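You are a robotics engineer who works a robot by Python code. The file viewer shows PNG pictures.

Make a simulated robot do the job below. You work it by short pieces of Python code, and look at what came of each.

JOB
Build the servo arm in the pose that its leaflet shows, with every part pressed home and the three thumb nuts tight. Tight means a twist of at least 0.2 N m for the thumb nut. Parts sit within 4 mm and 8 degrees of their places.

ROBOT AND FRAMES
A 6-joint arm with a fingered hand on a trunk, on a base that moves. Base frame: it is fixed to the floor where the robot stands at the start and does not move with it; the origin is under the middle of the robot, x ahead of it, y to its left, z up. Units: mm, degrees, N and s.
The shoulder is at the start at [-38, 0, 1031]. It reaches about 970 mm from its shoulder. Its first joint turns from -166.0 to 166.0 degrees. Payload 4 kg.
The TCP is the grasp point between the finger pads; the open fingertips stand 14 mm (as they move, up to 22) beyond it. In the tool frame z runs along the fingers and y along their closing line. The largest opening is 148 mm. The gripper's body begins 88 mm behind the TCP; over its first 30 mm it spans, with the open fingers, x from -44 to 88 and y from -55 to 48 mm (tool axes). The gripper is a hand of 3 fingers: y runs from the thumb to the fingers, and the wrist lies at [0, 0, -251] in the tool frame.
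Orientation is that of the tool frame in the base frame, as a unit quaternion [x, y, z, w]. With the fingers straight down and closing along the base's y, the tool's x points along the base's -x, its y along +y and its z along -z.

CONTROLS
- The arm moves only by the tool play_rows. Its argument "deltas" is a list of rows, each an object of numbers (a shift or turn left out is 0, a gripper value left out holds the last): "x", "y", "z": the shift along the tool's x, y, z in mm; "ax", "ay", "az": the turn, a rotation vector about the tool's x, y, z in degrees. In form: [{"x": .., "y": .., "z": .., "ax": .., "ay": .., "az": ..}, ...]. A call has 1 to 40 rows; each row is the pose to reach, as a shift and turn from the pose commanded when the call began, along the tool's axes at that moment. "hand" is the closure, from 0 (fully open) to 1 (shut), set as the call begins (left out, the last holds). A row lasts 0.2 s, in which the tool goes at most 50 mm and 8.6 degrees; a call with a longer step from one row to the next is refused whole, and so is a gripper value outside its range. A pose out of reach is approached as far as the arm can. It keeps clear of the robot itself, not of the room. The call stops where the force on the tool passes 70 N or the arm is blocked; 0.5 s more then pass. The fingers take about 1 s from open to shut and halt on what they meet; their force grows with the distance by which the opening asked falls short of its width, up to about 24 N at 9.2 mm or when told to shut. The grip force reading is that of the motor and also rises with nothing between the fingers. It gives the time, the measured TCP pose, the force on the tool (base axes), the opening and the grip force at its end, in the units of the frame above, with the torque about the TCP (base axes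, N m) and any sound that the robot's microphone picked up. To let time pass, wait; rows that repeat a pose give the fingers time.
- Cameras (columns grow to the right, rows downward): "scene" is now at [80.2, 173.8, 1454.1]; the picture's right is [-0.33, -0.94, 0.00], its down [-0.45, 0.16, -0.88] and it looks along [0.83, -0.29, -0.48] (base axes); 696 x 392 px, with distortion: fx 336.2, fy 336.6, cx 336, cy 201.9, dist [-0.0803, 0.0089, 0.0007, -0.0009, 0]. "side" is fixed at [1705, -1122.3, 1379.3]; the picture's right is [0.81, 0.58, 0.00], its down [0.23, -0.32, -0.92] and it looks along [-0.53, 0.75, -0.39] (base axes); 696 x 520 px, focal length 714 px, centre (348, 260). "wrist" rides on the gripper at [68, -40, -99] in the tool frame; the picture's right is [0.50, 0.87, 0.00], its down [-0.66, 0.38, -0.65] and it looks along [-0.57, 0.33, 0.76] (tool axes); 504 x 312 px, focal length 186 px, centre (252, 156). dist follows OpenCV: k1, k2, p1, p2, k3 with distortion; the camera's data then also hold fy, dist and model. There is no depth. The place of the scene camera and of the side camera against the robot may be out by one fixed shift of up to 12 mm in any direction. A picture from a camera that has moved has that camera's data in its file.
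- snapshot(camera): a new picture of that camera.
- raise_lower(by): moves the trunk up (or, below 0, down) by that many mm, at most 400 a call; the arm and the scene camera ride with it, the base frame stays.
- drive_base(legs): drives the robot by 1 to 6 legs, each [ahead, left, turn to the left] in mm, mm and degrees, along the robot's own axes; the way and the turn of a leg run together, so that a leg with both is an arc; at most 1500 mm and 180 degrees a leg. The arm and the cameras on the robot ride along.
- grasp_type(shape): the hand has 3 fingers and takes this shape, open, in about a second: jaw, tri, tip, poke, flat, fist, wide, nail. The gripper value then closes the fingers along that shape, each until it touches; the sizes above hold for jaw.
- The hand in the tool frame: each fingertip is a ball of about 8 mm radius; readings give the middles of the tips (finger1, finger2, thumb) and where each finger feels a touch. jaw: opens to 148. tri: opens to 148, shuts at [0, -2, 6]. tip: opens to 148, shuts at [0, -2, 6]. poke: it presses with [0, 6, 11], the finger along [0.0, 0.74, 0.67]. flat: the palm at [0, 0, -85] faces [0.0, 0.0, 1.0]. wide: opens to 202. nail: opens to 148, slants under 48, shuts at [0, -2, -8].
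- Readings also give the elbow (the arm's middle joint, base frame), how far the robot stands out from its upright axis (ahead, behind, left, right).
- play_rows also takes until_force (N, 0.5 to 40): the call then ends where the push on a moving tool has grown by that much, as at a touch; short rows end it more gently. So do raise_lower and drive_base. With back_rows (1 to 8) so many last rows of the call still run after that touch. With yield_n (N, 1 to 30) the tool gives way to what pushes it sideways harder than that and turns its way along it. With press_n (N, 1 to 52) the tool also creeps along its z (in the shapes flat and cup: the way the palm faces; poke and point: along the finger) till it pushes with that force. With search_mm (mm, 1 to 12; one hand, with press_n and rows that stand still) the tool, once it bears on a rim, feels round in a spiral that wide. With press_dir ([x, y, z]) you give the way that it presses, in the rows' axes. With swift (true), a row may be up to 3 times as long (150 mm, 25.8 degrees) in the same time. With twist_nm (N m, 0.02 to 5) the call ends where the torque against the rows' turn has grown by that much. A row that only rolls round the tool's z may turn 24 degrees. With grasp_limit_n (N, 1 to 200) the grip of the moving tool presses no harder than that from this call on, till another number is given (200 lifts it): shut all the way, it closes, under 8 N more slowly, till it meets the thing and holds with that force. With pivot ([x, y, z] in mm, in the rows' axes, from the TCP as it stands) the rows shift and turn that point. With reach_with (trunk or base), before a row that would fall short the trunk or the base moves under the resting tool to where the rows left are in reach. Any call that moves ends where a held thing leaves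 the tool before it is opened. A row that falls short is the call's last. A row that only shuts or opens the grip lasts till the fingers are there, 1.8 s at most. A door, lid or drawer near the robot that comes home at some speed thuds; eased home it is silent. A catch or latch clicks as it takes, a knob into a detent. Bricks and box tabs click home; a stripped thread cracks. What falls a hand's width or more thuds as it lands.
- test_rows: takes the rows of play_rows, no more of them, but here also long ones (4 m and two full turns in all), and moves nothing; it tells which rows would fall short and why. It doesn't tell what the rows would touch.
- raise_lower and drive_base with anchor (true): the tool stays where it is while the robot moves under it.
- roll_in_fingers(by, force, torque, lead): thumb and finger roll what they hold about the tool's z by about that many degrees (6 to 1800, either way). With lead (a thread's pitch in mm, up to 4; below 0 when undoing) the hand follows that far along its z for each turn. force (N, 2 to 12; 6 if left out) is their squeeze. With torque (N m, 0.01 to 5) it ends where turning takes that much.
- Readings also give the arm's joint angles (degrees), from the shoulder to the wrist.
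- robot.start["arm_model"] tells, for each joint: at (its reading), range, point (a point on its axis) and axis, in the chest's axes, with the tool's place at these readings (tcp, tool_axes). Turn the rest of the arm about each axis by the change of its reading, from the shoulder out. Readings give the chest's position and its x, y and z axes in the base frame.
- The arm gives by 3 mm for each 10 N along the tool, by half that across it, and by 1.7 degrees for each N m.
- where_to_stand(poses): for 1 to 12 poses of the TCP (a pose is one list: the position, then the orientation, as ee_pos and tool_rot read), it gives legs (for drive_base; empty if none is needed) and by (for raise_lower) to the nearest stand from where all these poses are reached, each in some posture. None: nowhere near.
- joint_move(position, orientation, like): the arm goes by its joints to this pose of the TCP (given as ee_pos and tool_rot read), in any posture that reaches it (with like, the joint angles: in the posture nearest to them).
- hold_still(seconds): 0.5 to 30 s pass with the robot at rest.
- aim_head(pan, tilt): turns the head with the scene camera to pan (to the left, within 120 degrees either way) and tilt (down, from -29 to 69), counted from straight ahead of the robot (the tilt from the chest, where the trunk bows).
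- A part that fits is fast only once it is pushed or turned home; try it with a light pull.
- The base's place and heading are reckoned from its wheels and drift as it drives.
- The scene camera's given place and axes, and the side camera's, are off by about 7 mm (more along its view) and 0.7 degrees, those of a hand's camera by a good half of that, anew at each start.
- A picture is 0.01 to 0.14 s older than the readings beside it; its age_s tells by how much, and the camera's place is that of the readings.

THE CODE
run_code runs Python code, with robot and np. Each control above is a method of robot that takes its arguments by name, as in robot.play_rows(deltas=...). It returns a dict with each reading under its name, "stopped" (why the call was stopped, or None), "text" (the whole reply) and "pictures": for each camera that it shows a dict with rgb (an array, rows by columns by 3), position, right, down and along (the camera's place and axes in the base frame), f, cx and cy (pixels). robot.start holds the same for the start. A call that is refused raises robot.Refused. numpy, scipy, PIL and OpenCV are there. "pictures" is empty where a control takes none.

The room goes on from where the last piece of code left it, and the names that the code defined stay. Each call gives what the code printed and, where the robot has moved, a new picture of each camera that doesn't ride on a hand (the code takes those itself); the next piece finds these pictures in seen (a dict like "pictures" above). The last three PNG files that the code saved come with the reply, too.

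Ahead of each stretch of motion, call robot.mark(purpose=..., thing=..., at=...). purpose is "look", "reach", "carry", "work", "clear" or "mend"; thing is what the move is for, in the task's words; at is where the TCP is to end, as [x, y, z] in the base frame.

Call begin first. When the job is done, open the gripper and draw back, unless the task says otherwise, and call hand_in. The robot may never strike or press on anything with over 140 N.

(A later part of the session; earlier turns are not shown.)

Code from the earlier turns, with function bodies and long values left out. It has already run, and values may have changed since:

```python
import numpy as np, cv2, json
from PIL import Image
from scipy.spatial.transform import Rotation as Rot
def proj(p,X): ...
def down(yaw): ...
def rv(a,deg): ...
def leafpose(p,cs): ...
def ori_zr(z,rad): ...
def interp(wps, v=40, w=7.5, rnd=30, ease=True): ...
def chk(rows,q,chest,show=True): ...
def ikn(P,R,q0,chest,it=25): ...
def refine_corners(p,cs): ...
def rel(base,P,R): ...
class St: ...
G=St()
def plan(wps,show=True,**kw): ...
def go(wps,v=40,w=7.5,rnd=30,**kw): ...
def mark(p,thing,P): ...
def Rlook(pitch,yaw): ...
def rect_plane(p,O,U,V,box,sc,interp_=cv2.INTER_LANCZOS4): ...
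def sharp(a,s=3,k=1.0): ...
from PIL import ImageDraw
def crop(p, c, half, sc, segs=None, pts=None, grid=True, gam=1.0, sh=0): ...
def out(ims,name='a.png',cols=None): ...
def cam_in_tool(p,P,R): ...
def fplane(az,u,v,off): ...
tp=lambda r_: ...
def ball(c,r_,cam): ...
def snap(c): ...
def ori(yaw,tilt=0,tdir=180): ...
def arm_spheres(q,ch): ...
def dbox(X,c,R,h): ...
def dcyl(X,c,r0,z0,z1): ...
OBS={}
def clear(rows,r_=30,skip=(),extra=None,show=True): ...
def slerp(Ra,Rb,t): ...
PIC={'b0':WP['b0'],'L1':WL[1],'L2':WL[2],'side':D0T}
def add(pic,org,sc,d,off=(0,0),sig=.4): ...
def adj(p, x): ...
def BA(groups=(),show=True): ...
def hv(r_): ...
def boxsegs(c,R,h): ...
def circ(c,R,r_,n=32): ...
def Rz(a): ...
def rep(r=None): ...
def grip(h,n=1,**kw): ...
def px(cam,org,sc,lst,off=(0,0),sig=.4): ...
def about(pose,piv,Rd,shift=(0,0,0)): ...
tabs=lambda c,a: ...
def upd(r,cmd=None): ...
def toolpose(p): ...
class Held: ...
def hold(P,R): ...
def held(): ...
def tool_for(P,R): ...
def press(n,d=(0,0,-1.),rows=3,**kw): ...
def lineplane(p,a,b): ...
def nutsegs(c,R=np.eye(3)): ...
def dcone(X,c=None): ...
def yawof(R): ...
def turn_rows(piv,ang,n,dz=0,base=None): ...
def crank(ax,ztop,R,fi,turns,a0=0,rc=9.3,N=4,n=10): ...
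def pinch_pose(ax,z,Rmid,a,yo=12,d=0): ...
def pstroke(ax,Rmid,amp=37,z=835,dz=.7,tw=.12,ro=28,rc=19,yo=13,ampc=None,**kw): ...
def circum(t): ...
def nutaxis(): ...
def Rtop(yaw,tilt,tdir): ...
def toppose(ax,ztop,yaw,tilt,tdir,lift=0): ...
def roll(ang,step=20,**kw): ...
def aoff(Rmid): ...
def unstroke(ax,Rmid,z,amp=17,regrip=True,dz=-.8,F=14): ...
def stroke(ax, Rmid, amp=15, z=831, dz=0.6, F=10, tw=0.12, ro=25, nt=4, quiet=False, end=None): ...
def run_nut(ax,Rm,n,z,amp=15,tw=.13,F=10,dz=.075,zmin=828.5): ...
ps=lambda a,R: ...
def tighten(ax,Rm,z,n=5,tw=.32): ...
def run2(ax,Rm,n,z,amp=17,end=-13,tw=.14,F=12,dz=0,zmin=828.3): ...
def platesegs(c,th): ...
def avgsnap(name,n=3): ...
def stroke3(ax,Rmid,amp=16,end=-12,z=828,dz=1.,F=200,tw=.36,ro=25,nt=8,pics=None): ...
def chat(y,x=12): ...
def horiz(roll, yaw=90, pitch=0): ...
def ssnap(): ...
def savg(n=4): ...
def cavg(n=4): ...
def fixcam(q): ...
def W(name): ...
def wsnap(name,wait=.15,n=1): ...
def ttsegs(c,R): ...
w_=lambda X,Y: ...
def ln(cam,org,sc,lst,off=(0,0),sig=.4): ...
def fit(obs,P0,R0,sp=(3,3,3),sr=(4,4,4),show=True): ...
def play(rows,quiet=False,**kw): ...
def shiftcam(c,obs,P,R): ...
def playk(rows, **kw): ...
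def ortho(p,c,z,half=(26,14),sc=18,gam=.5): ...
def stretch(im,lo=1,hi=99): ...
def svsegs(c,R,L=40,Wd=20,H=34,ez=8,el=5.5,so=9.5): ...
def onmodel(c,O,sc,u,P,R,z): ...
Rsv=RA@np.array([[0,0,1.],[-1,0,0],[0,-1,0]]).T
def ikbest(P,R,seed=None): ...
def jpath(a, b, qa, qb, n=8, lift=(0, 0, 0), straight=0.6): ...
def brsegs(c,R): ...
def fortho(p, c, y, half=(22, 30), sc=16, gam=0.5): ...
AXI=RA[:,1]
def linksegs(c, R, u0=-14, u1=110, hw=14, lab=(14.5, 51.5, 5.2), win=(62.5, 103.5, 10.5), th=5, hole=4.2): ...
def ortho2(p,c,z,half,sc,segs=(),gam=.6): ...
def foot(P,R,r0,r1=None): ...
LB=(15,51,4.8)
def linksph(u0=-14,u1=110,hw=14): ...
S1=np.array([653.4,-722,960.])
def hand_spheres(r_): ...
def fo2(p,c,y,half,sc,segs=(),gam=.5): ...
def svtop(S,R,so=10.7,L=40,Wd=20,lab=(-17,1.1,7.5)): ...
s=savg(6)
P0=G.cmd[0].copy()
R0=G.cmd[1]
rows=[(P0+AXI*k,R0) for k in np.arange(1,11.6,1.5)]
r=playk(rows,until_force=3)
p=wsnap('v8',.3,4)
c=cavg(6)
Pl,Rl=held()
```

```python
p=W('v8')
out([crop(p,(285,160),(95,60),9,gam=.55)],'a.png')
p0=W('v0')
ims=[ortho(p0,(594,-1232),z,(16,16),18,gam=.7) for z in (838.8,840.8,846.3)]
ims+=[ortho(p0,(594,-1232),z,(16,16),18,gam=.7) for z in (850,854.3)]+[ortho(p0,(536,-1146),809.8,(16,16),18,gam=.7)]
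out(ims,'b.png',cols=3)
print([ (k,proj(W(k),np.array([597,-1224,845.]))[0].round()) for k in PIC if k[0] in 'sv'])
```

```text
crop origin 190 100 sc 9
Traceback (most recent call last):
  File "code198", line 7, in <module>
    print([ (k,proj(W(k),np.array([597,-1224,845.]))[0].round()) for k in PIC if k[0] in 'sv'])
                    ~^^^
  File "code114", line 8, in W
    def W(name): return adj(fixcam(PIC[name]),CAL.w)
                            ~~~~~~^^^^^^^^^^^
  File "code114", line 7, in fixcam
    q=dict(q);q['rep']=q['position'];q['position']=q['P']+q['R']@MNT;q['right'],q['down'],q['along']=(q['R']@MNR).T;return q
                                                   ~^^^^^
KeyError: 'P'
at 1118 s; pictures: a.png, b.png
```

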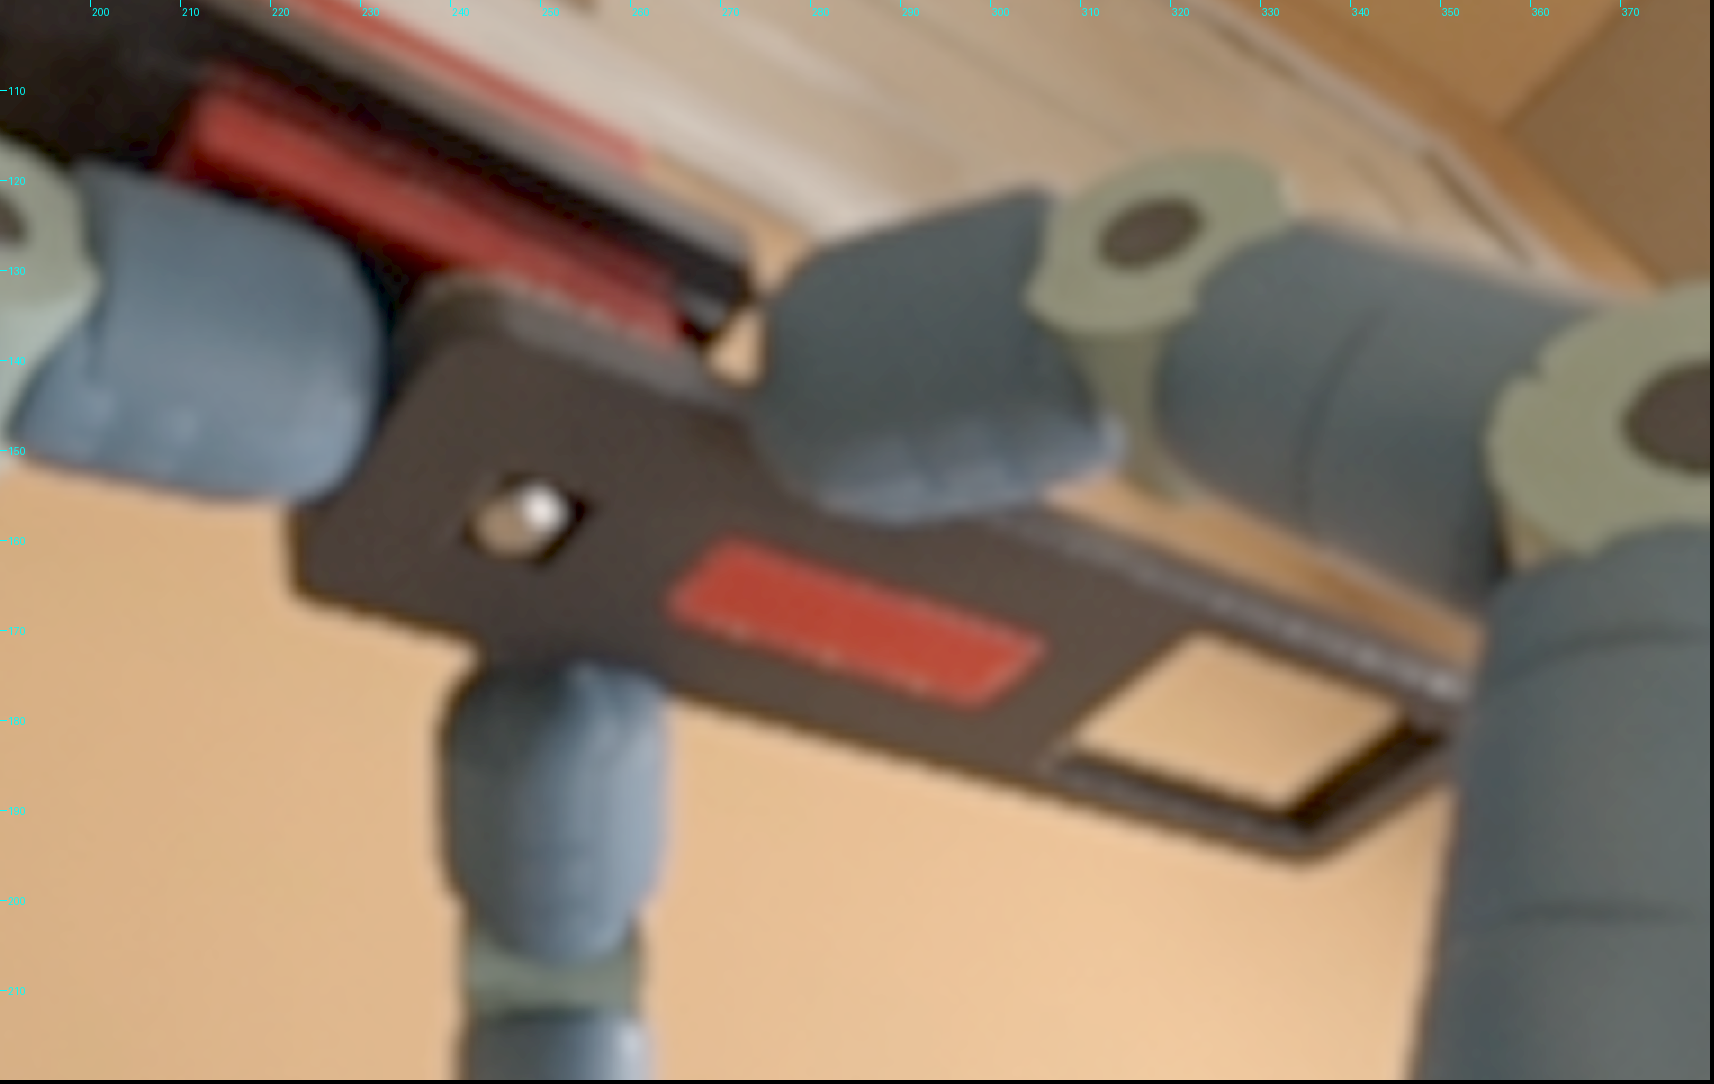

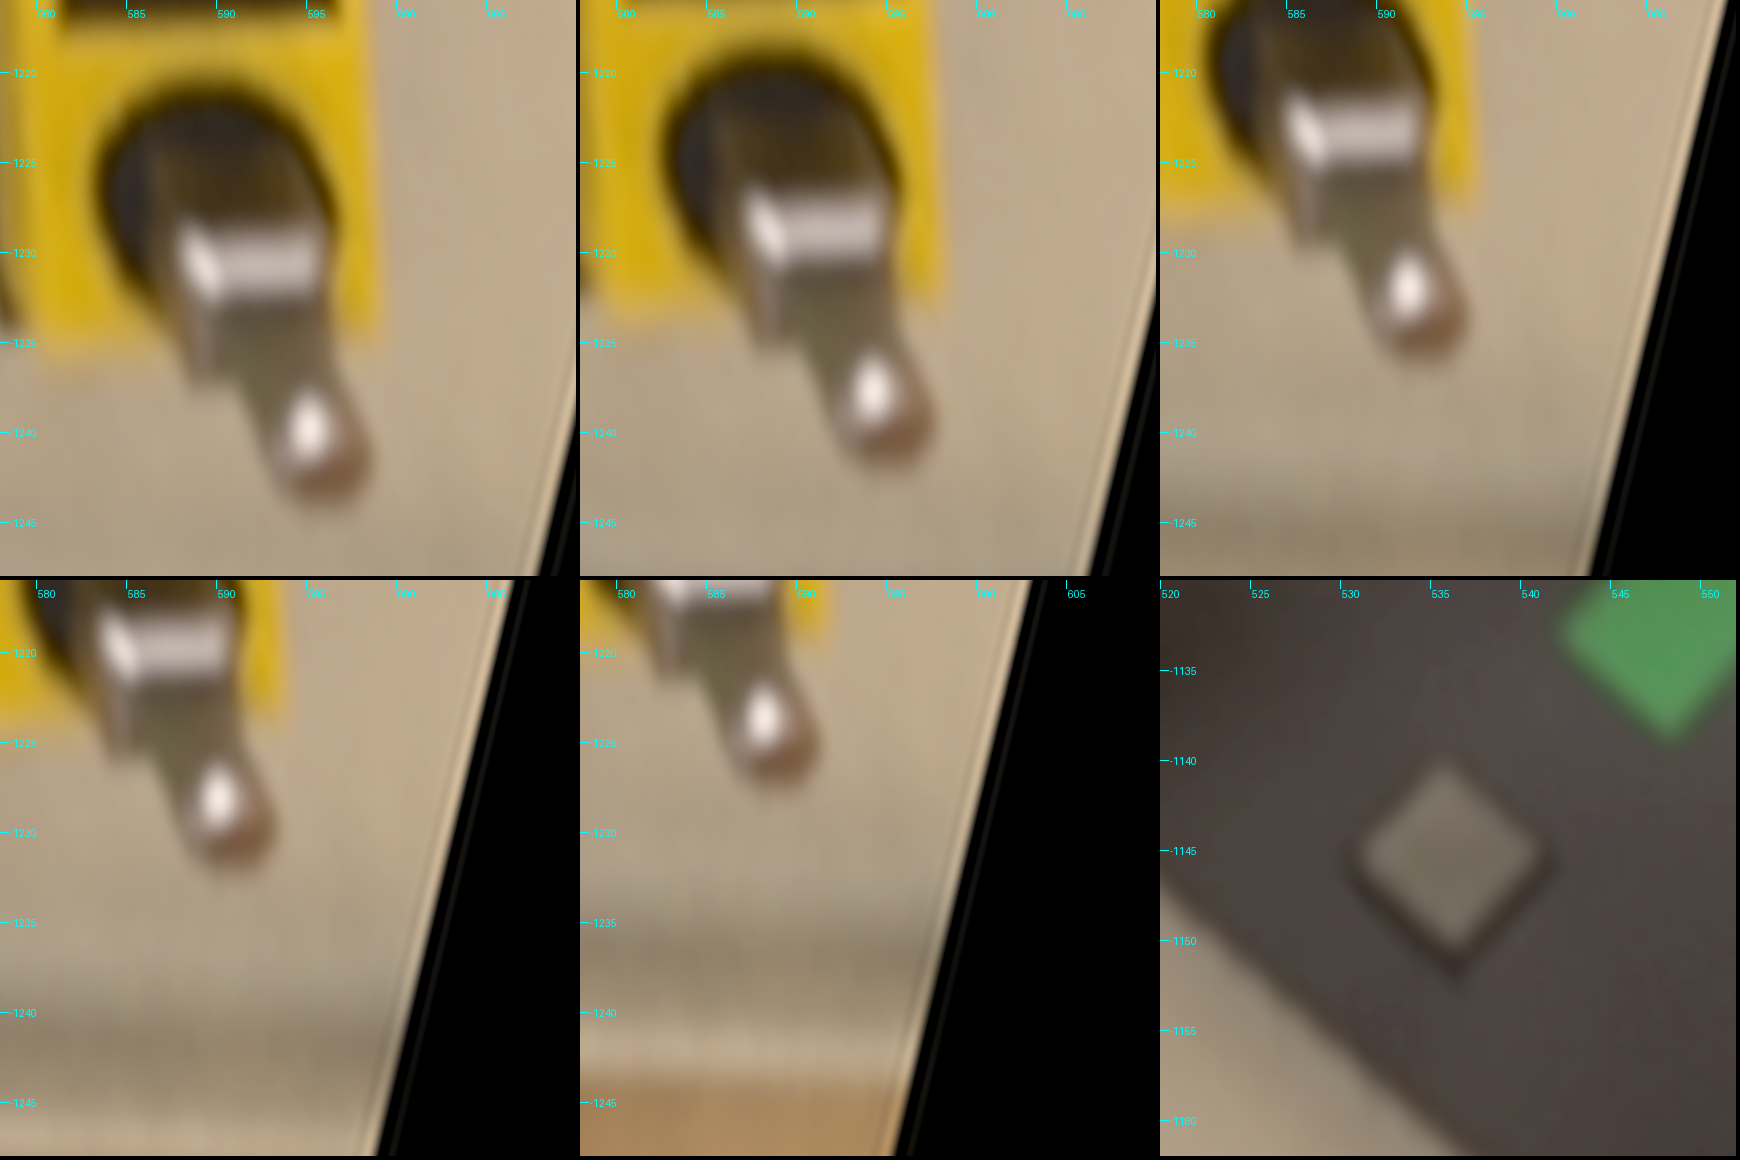

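```python
p=W('v8')
o8=px(p,(190,100),9,[((15,4.8,.4),(728,537)),((15,-4.8,.4),(662,606)),((51,4.8,.4),(1050,645)),((51,-4.8,.4),(982,712)),((62.5,10.5,0),(1200,630)),((62.5,-10.5,0),(1040,765)),((103.5,-10.5,0),(1305,840)),((103.5,-10.5,-5),(1280,812)),((4.1,4.1,0),(592,510)),((4.1,-4.1,0),(540,568)),((-4.1,4.1,0),(510,472))],sig=.5)
o8+=ln(p,(190,100),9,[(((-14,-14,0),(110,-14,0)),[(320,605),(470,645),(700,705),(1000,785),(1280,860)]),(((-14,14,-5),(110,14,-5)),[(520,278),(680,348),(1100,520),(1440,660)])],sig=.5)
Pl0,Rl0=held()
Pl,Rl=fit(o8,Pl0-AXI*5,rv([1,0,0],-17)@Rl0,sp=(3,4,3),sr=(10,5,8))
print(G.R.T@(Pl-G.P),(G.R.T@Rl).round(3),np.degrees(Rot.from_matrix(Rl@Rsv.T).as_rotvec()))
for m in [(-14,0,0),(-14,0,-5),(16,14,-5),(16,-14,-5),(16,14,0),(16,-14,0)]:print(m,G.R.T@(Pl+Rl@m-G.P))
out([crop(p,(285,160),(95,60),9,gam=.55,segs=linksegs(Pl,Rl,lab=LB))],'a.png')
c=cavg(8);out([crop(c,(322,105),(30,40),14,gam=.7)],'b.png')
```

```text
fit P [ 654.  -734.3  961.5] d [-1.5 -0.4  0.2  5.9  1.8  0.3] +- [0.8 1.1 0.5 0.4 0.4 0.9] res [0.5 0.8 1.4 0.6 0.2 1.  0.5 0.9 2.1 0.4 1.2 0.  0.  0.2 0.2 0.2 1.7 1.  0.3 0.4]
[  0.79  -4.33 -10.78] [[-0.03  1.   -0.  ]
 [ 0.98  0.03  0.19]
 [ 0.19  0.   -0.98]] [-11.28   2.16   0.54]
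(-14, 0, 0) [  1.14 -18.07 -13.45]
(-14, 0, -5) [  1.16 -19.02  -8.54]
(16, 14, -5) [14.4  10.78 -2.8 ]
(16, -14, -5) [-13.59  10.06  -2.83]
(16, 14, 0) [14.38 11.73 -7.71]
(16, -14, 0) [-13.61  11.01  -7.74]
crop origin 190 100 sc 9
crop origin 292 65 sc 14
at 1118 s; pictures: a.png, b.png
```

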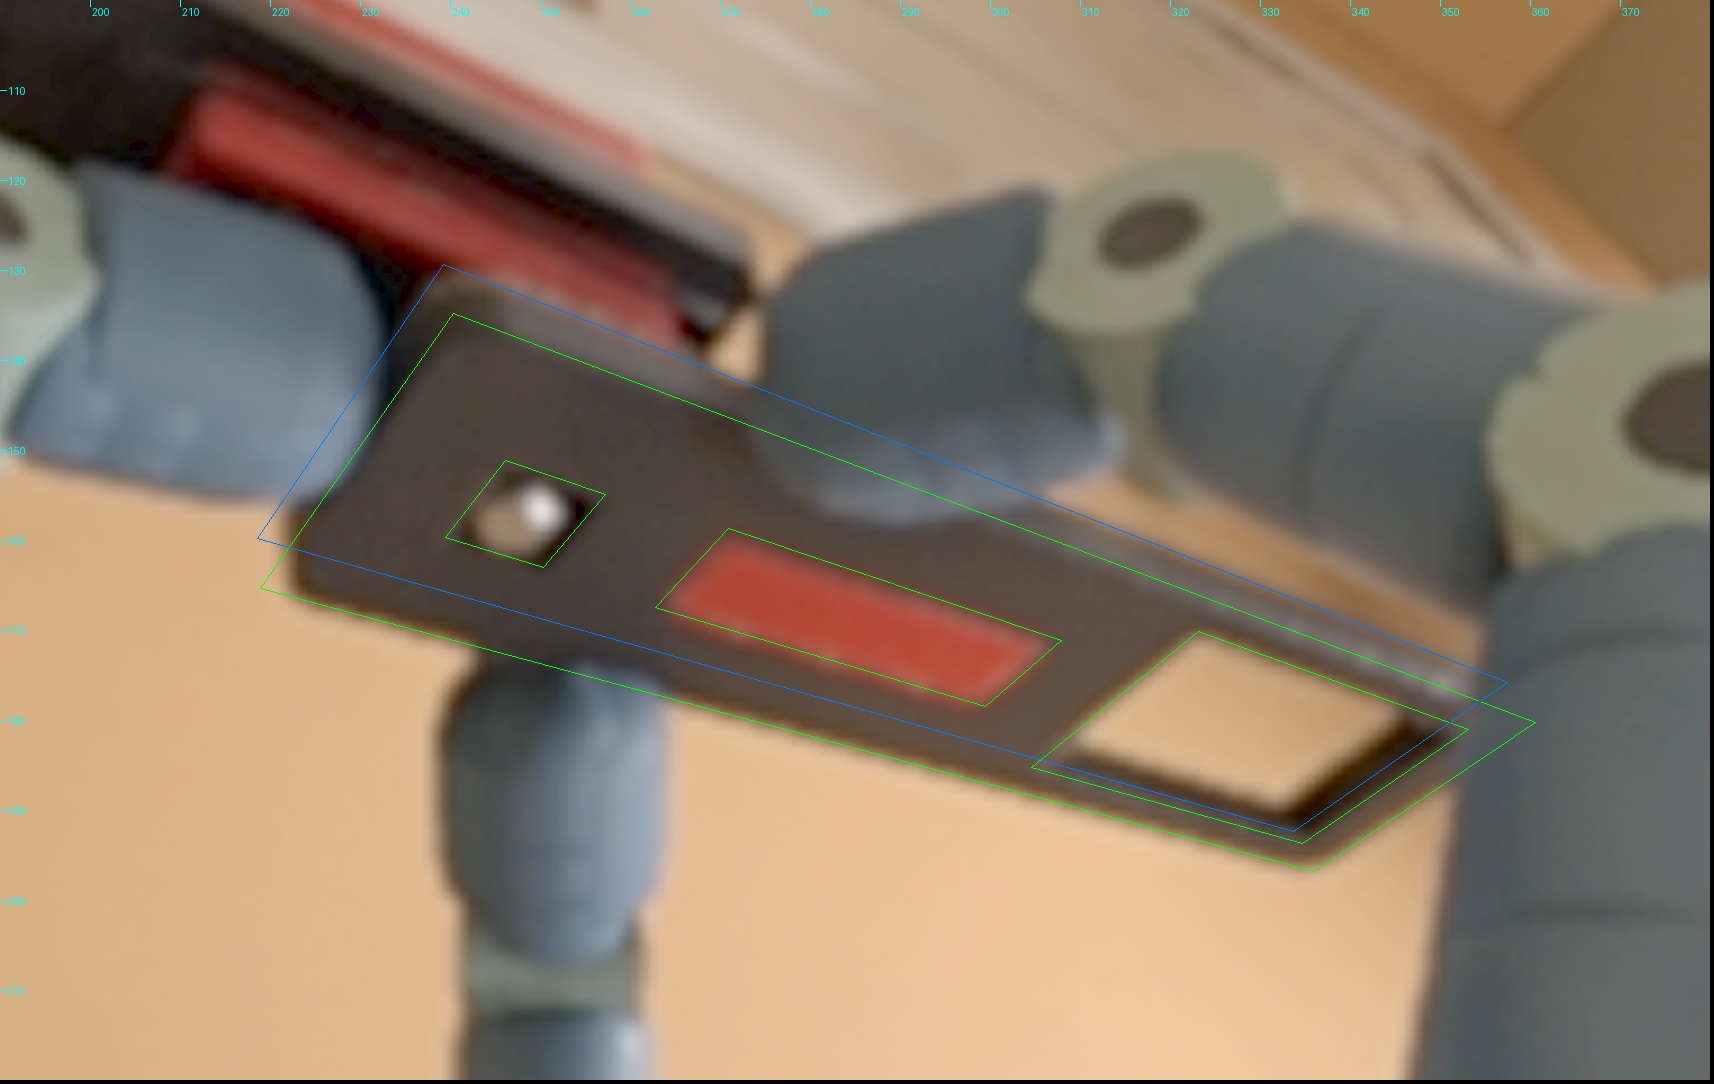

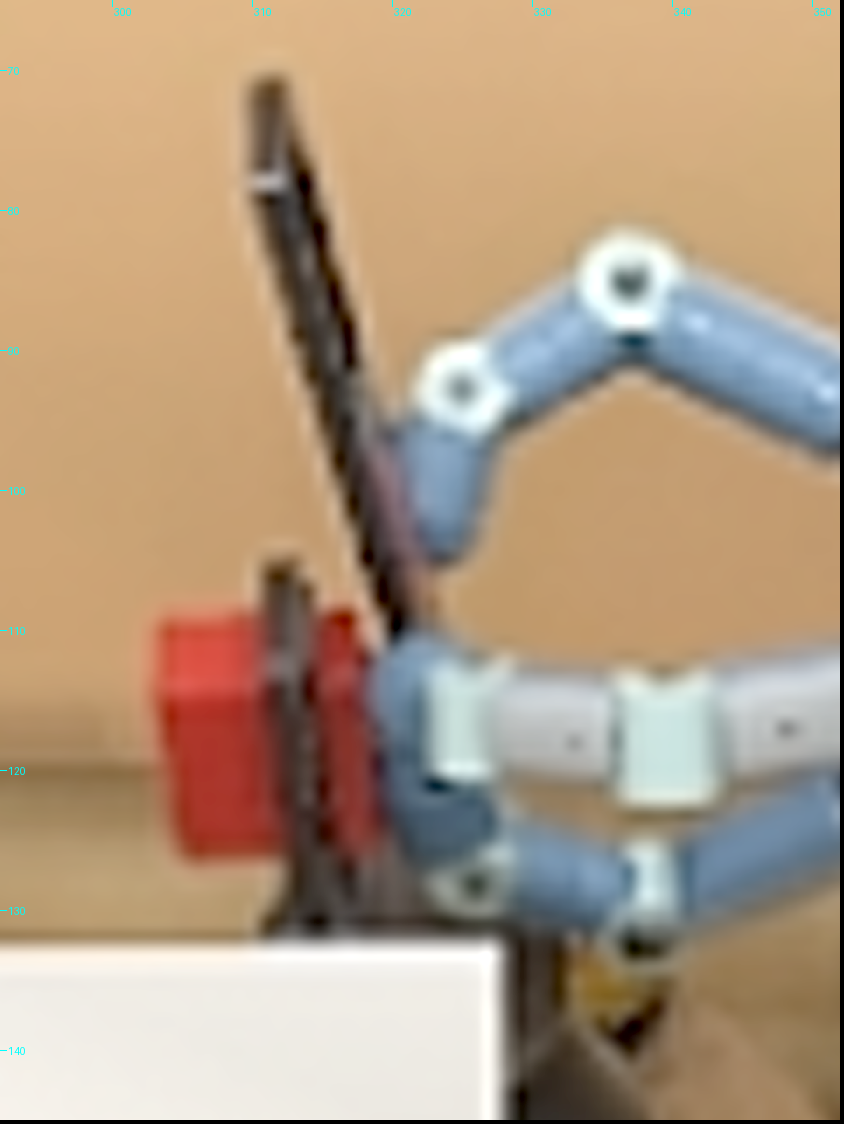

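```python
r=robot.hold_still(seconds=.6);cmd=G.cmd;upd(r);G.cmd=cmd;rep();print(r['text'][:520])
p2=wsnap('v9',.1,4)
a=crop(W('v8'),(285,160),(95,60),5,gam=.55);b=crop(p2,(285,160),(95,60),5,gam=.55)
out([a,b],'a.png')
```

```text
t=1118.4 P=[ 654.7 -723.6  965.8] err=[0. 0. 0.] [0. 0. 0.] F=[-0.1 -1.8 -0.2] Tq=[-0.01  0.02  0.06] open=34.0 gf=5.1 q=[   0.   80.   46.   88.   92. -130.] | mean force: [1.31, -1.57, -0.75] | touch: [[15.3, 11.9, -2.5], [-14.6, 10.8, -6.6], [0.8, -18.2, -7.1]]
time_s: 1118.4
ee_pos: [974.8, -43.6, 965.8]
tool_rot: [-0.275, 0.653, 0.646, -0.284]
wrist_force: [1.2, -1.3, -0.2]
mean force: [1.31, -1.57, -0.75]
torque: [-0.02, 0.01, 0.06]
opening: 34.0
grip_force: 5.1
shape: nail
fingertips: [[21.3, 11.2, -9.1], [-20.9, 11.4, -8.9], [-1.0, -24.6, -7.8]]
touch: [[15.3, 11.9, -2.5], [-14.6, 10.8, -6.6], [0.8, -18.2, -7.1]]
joint angles: [0.3, 79.8, 0.0, 46.4, 88.3, 91.6, -130.0]
elbow: [953.4, -415.5, 1162.4]
trunk travel left (down, up): [-311.0, 6.0]
robot x, y, heading: [68
crop origin 190 100 sc 5
crop origin 190 100 sc 5
at 1118 s; pictures: scene, side, a.png
```

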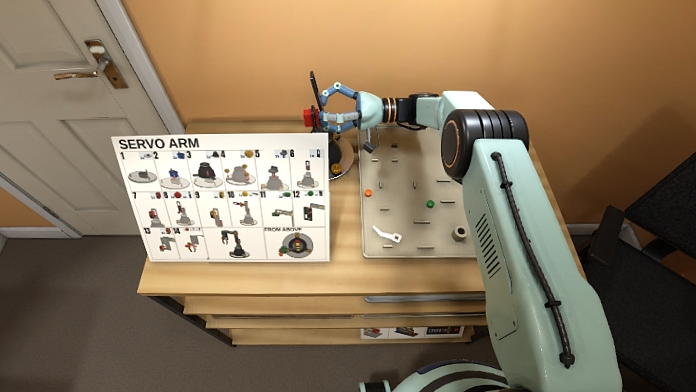

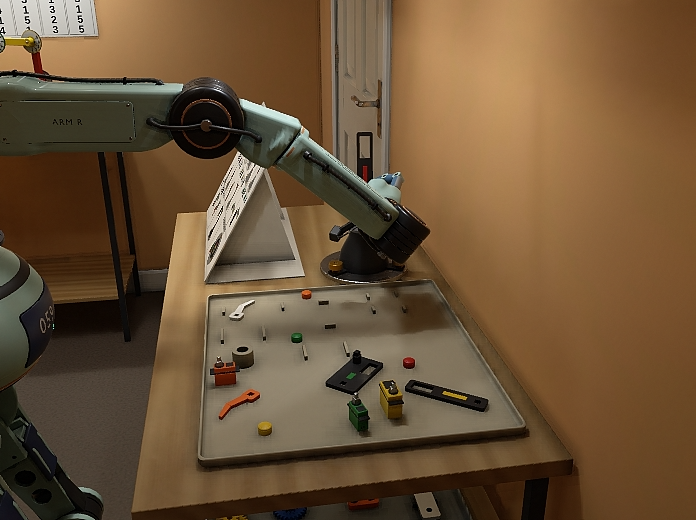

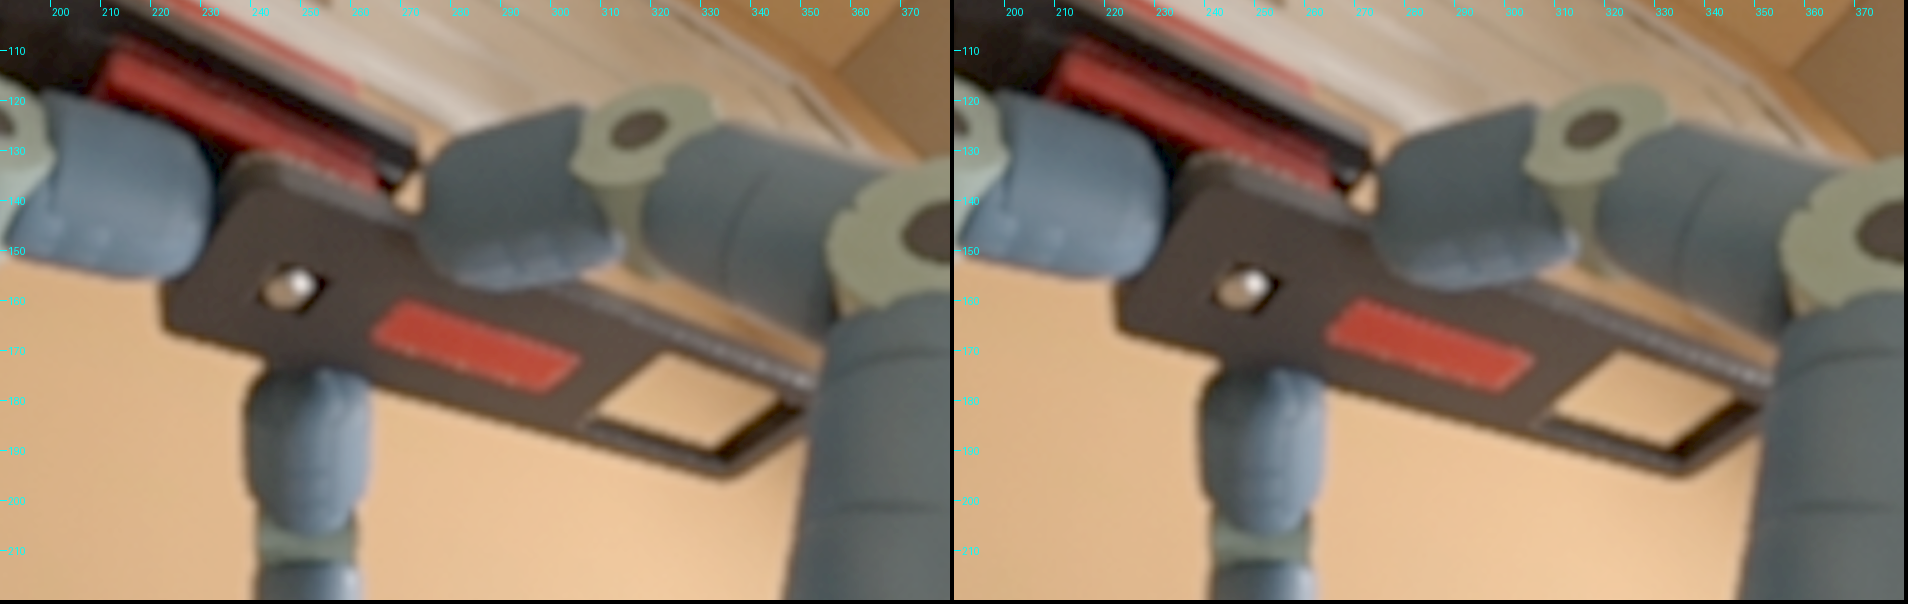

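```python
p=wsnap('v9',.1,16)
def plan_on(p,P,R,half,sc,gam=.6,segs=()):
    # view on the plane z=0 of frame (P,R): x up, -y to the right
    im=rect_plane(p,P,-R[:,1],-R[:,0],(-half[0],-half[1],half[0],half[1]),sc);im=(255*(im/255.)**gam).astype('u1');I=Image.fromarray(im);d=ImageDraw.Draw(I)
    for k in range(-int(half[0]),int(half[0])+1): X=(k+half[0])*sc;d.line([(X,0),(X,8 if k%2 else 14)],fill=(0,255,255));(k%2==0) and d.text((X+2,12),str(k),fill=(0,255,255))
    for k in range(-int(half[1]),int(half[1])+1): Y=(half[1]-k)*sc;d.line([(0,Y),(8 if k%2 else 14,Y)],fill=(0,255,255));(k%2==0) and d.text((16,Y-5),str(k),fill=(0,255,255))
    for sg in segs:
        col=(0,255,0)
        if isinstance(sg,tuple): sg,col=sg
        o=p['position'];Q=np.array(sg)-o;Q=o+Q*(((P-o)@R[:,2])/(Q@R[:,2]))[:,None];Q=(Q-P)@R
        d.line([((half[0]-q[1])*sc,(half[1]-q[0])*sc) for q in Q],fill=col)
    return np.array(I)
p7=W('v7');P7=p7['P']+p7['R']@G.hP;R7=p7['R']@G.hR
p6=W('v6');P6=p6['P']+p6['R']@G.hP;R6=p6['R']@G.hR
out([plan_on(p6,P6,R6,(9,9),34,1),plan_on(p7,P7,R7,(9,9),34,1),plan_on(p,Pl,Rl,(9,9),34,1),plan_on(p6,P6,R6,(9,9),34,.45),plan_on(p7,P7,R7,(9,9),34,.45),plan_on(p,Pl,Rl,(9,9),34,.45)],'a.png',cols=3)
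out([ortho(savg(4),(600,-1020),807,(175,200),3,gam=.8)],'b.png')
```

```text
at 1118 s; pictures: a.png, b.png
```

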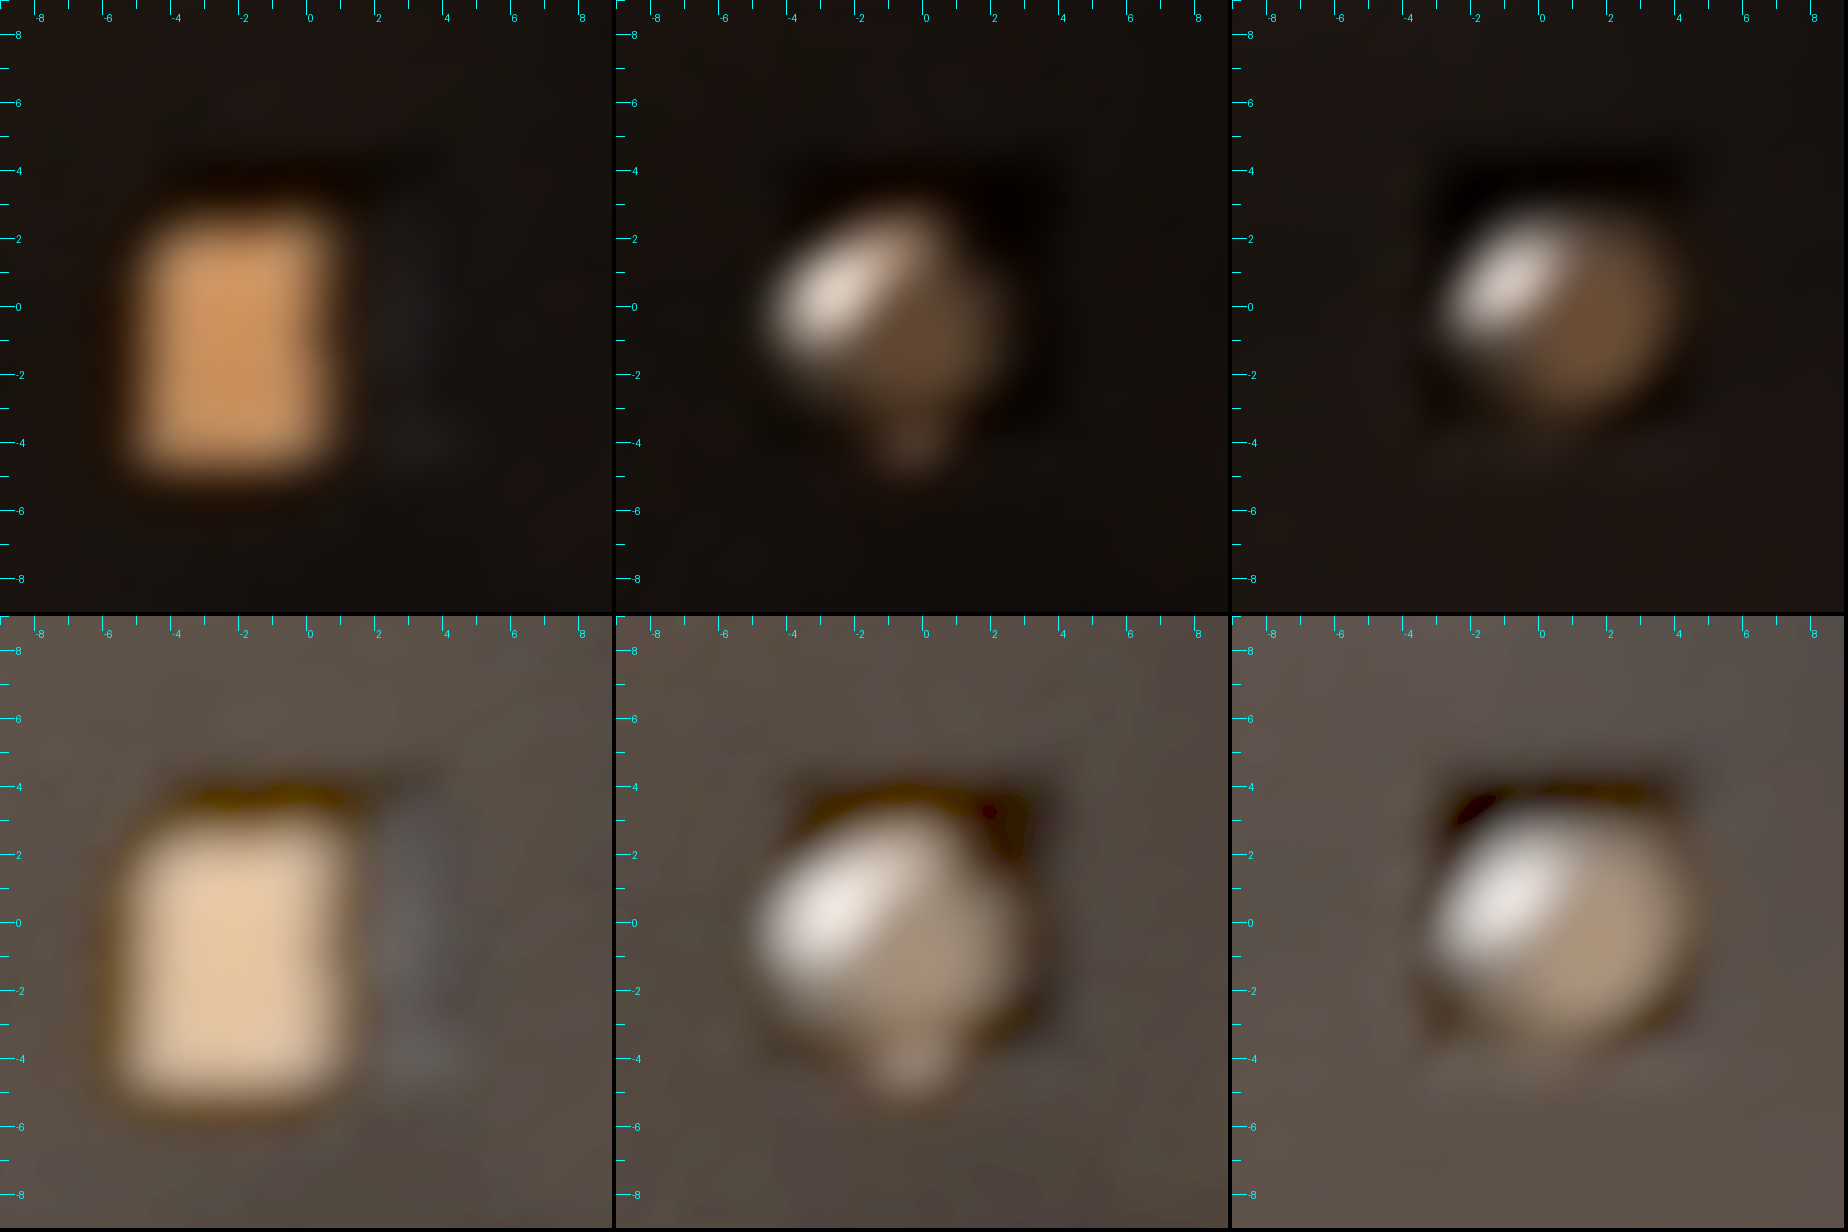

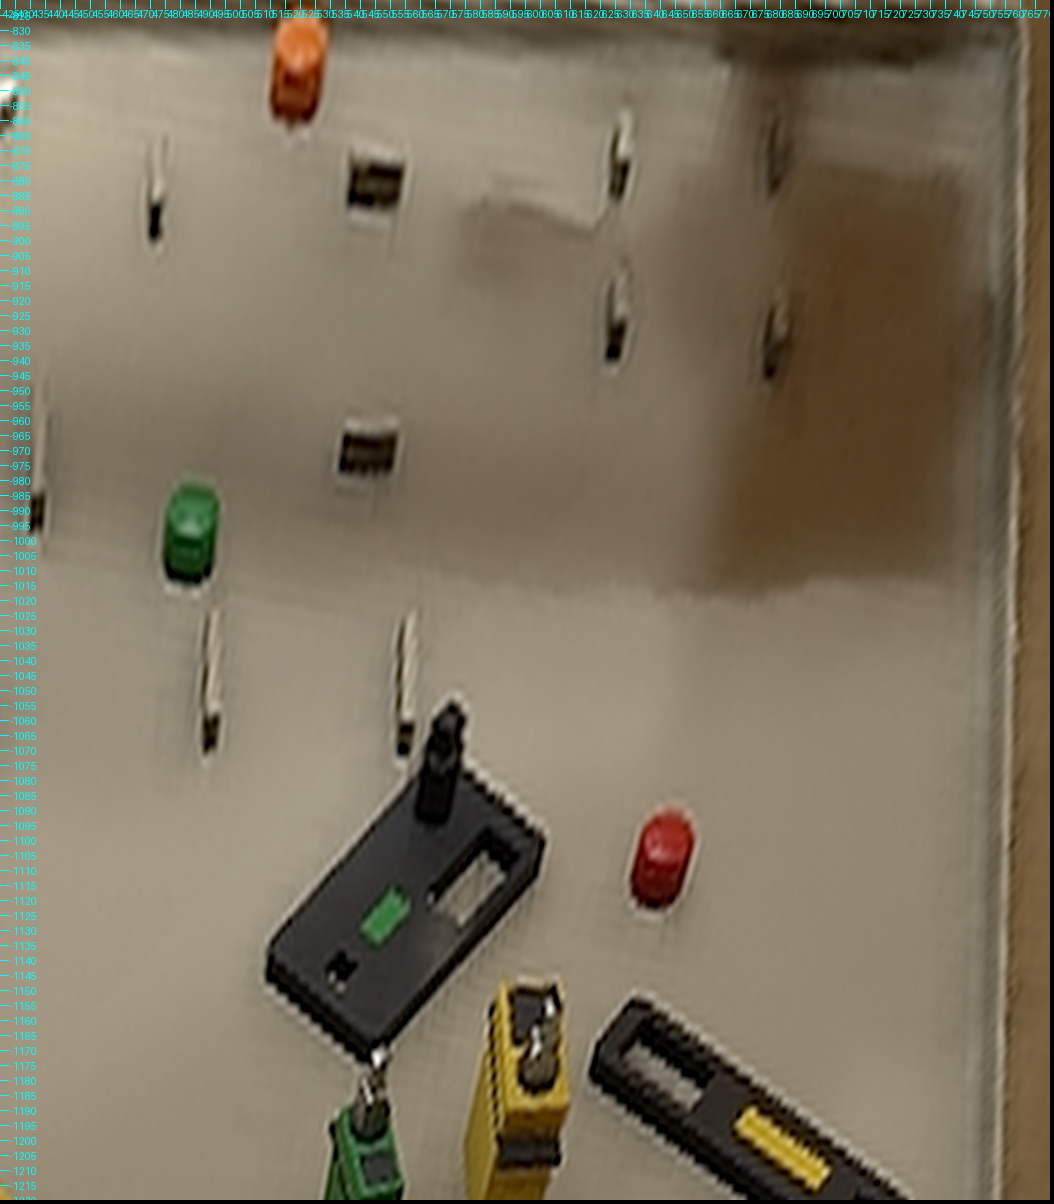

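```python
hold(Pl,Rl)
OBS['rcap']=lambda X:dcyl(X,np.array([641,-1111.]),9,800,815)
Rg=down(90);Pg=np.array([651,-1021,805.]);Ph=Pg+[0,0,45]
a=(G.cmd[0]-AXI*35,G.cmd[1]);qa=ikbest(*a);qb=ikbest(Ph+[0,0,30],Rg);print(qa.round(),qb.round())
wps=[(G.cmd[0]-AXI*14,G.cmd[1]),a]+jpath(a,(Ph+[0,0,30],Rg),qa,qb,n=8,lift=(-10,-20,10))+[(Pg+[0,0,22],Rg)]
rows0=[(G.cmd[0]-AXI*k,G.cmd[1]) for k in (2,5,9)]
rows=rows0+interp([rows0[-1]]+wps,v=36,w=8,rnd=15)
clear(rows,25,extra=linksph(),skip=('br','tt'));clear(rows[5:],25,extra=linksph(),show=True)
```

```text
[   3.   80.    0.   46.   87.   94. -130.] [  4.  59.   0.  62.   0.  55. -95.]
n 18 maxerr 0.02 qmin [   0.   59.   46.    0.   51. -130.] qmax [  8.  80.  62.  88.  93. -95.] end [  4.  64.  60.   0.  51. -95.] maxstep [2. 3. 3. 8. 6. 4.]
{'table': (8.8, 17, 52), 'cone': (13.6, 0, 25), 'peg': (51.5, 17, 27), 'rcap': (35.8, 17, 28)}
n 13 maxerr 0.02 qmin [   4.   59.   48.    0.   51. -124.] qmax [  8.  76.  62.  73.  91. -95.] end [  4.  64.  60.   0.  51. -95.] maxstep [1. 3. 3. 8. 6. 4.]
{'table': (8.8, 12, 52), 'cone': (59.1, 0, 29), 'tt': (46.8, 0, 31), 'br': (43.4, 0, 45), 'peg': (51.5, 12, 27), 'rcap': (35.8, 12, 28)}
at 1118 s; pictures: none, as the robot has not moved
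```

```python
mark('mend','red link',Pg)
r=playk(rows);print(r['fingertips'])
p=wsnap('v10',.2,3);s=savg(3)
out([crop(p,(285,160),(125,80),7,gam=.55,segs=linksegs(*held(),lab=LB))],'a.png')
out([crop(s,G.P+[0,30,0],(60,45),10,gam=.6)],'b.png')
```

```text
t=1122.5 P=[  651.6 -1021.3   825.2] err=[ 0.6 -0.3 -1.8] [ 0.2 -0.2  0.1] F=[ 1.3 -0.  -1.2] Tq=[-0.06  0.   -0.03] open=33.5 gf=4.4 q=[  4.  64.  60.   0.  51. -96.] | touch: [[15.5, 12.4, -3.5], [-15.0, 12.0, -3.5], [0.2, -18.0, -7.5]]
[[21.2, 11.2, -8.6], [-20.4, 12.0, -9.4], [-1.0, -24.6, -7.8]]
crop origin 160 80 sc 7
crop origin 334 271 sc 10
at 1122 s; pictures: scene, side, a.png, b.png
```

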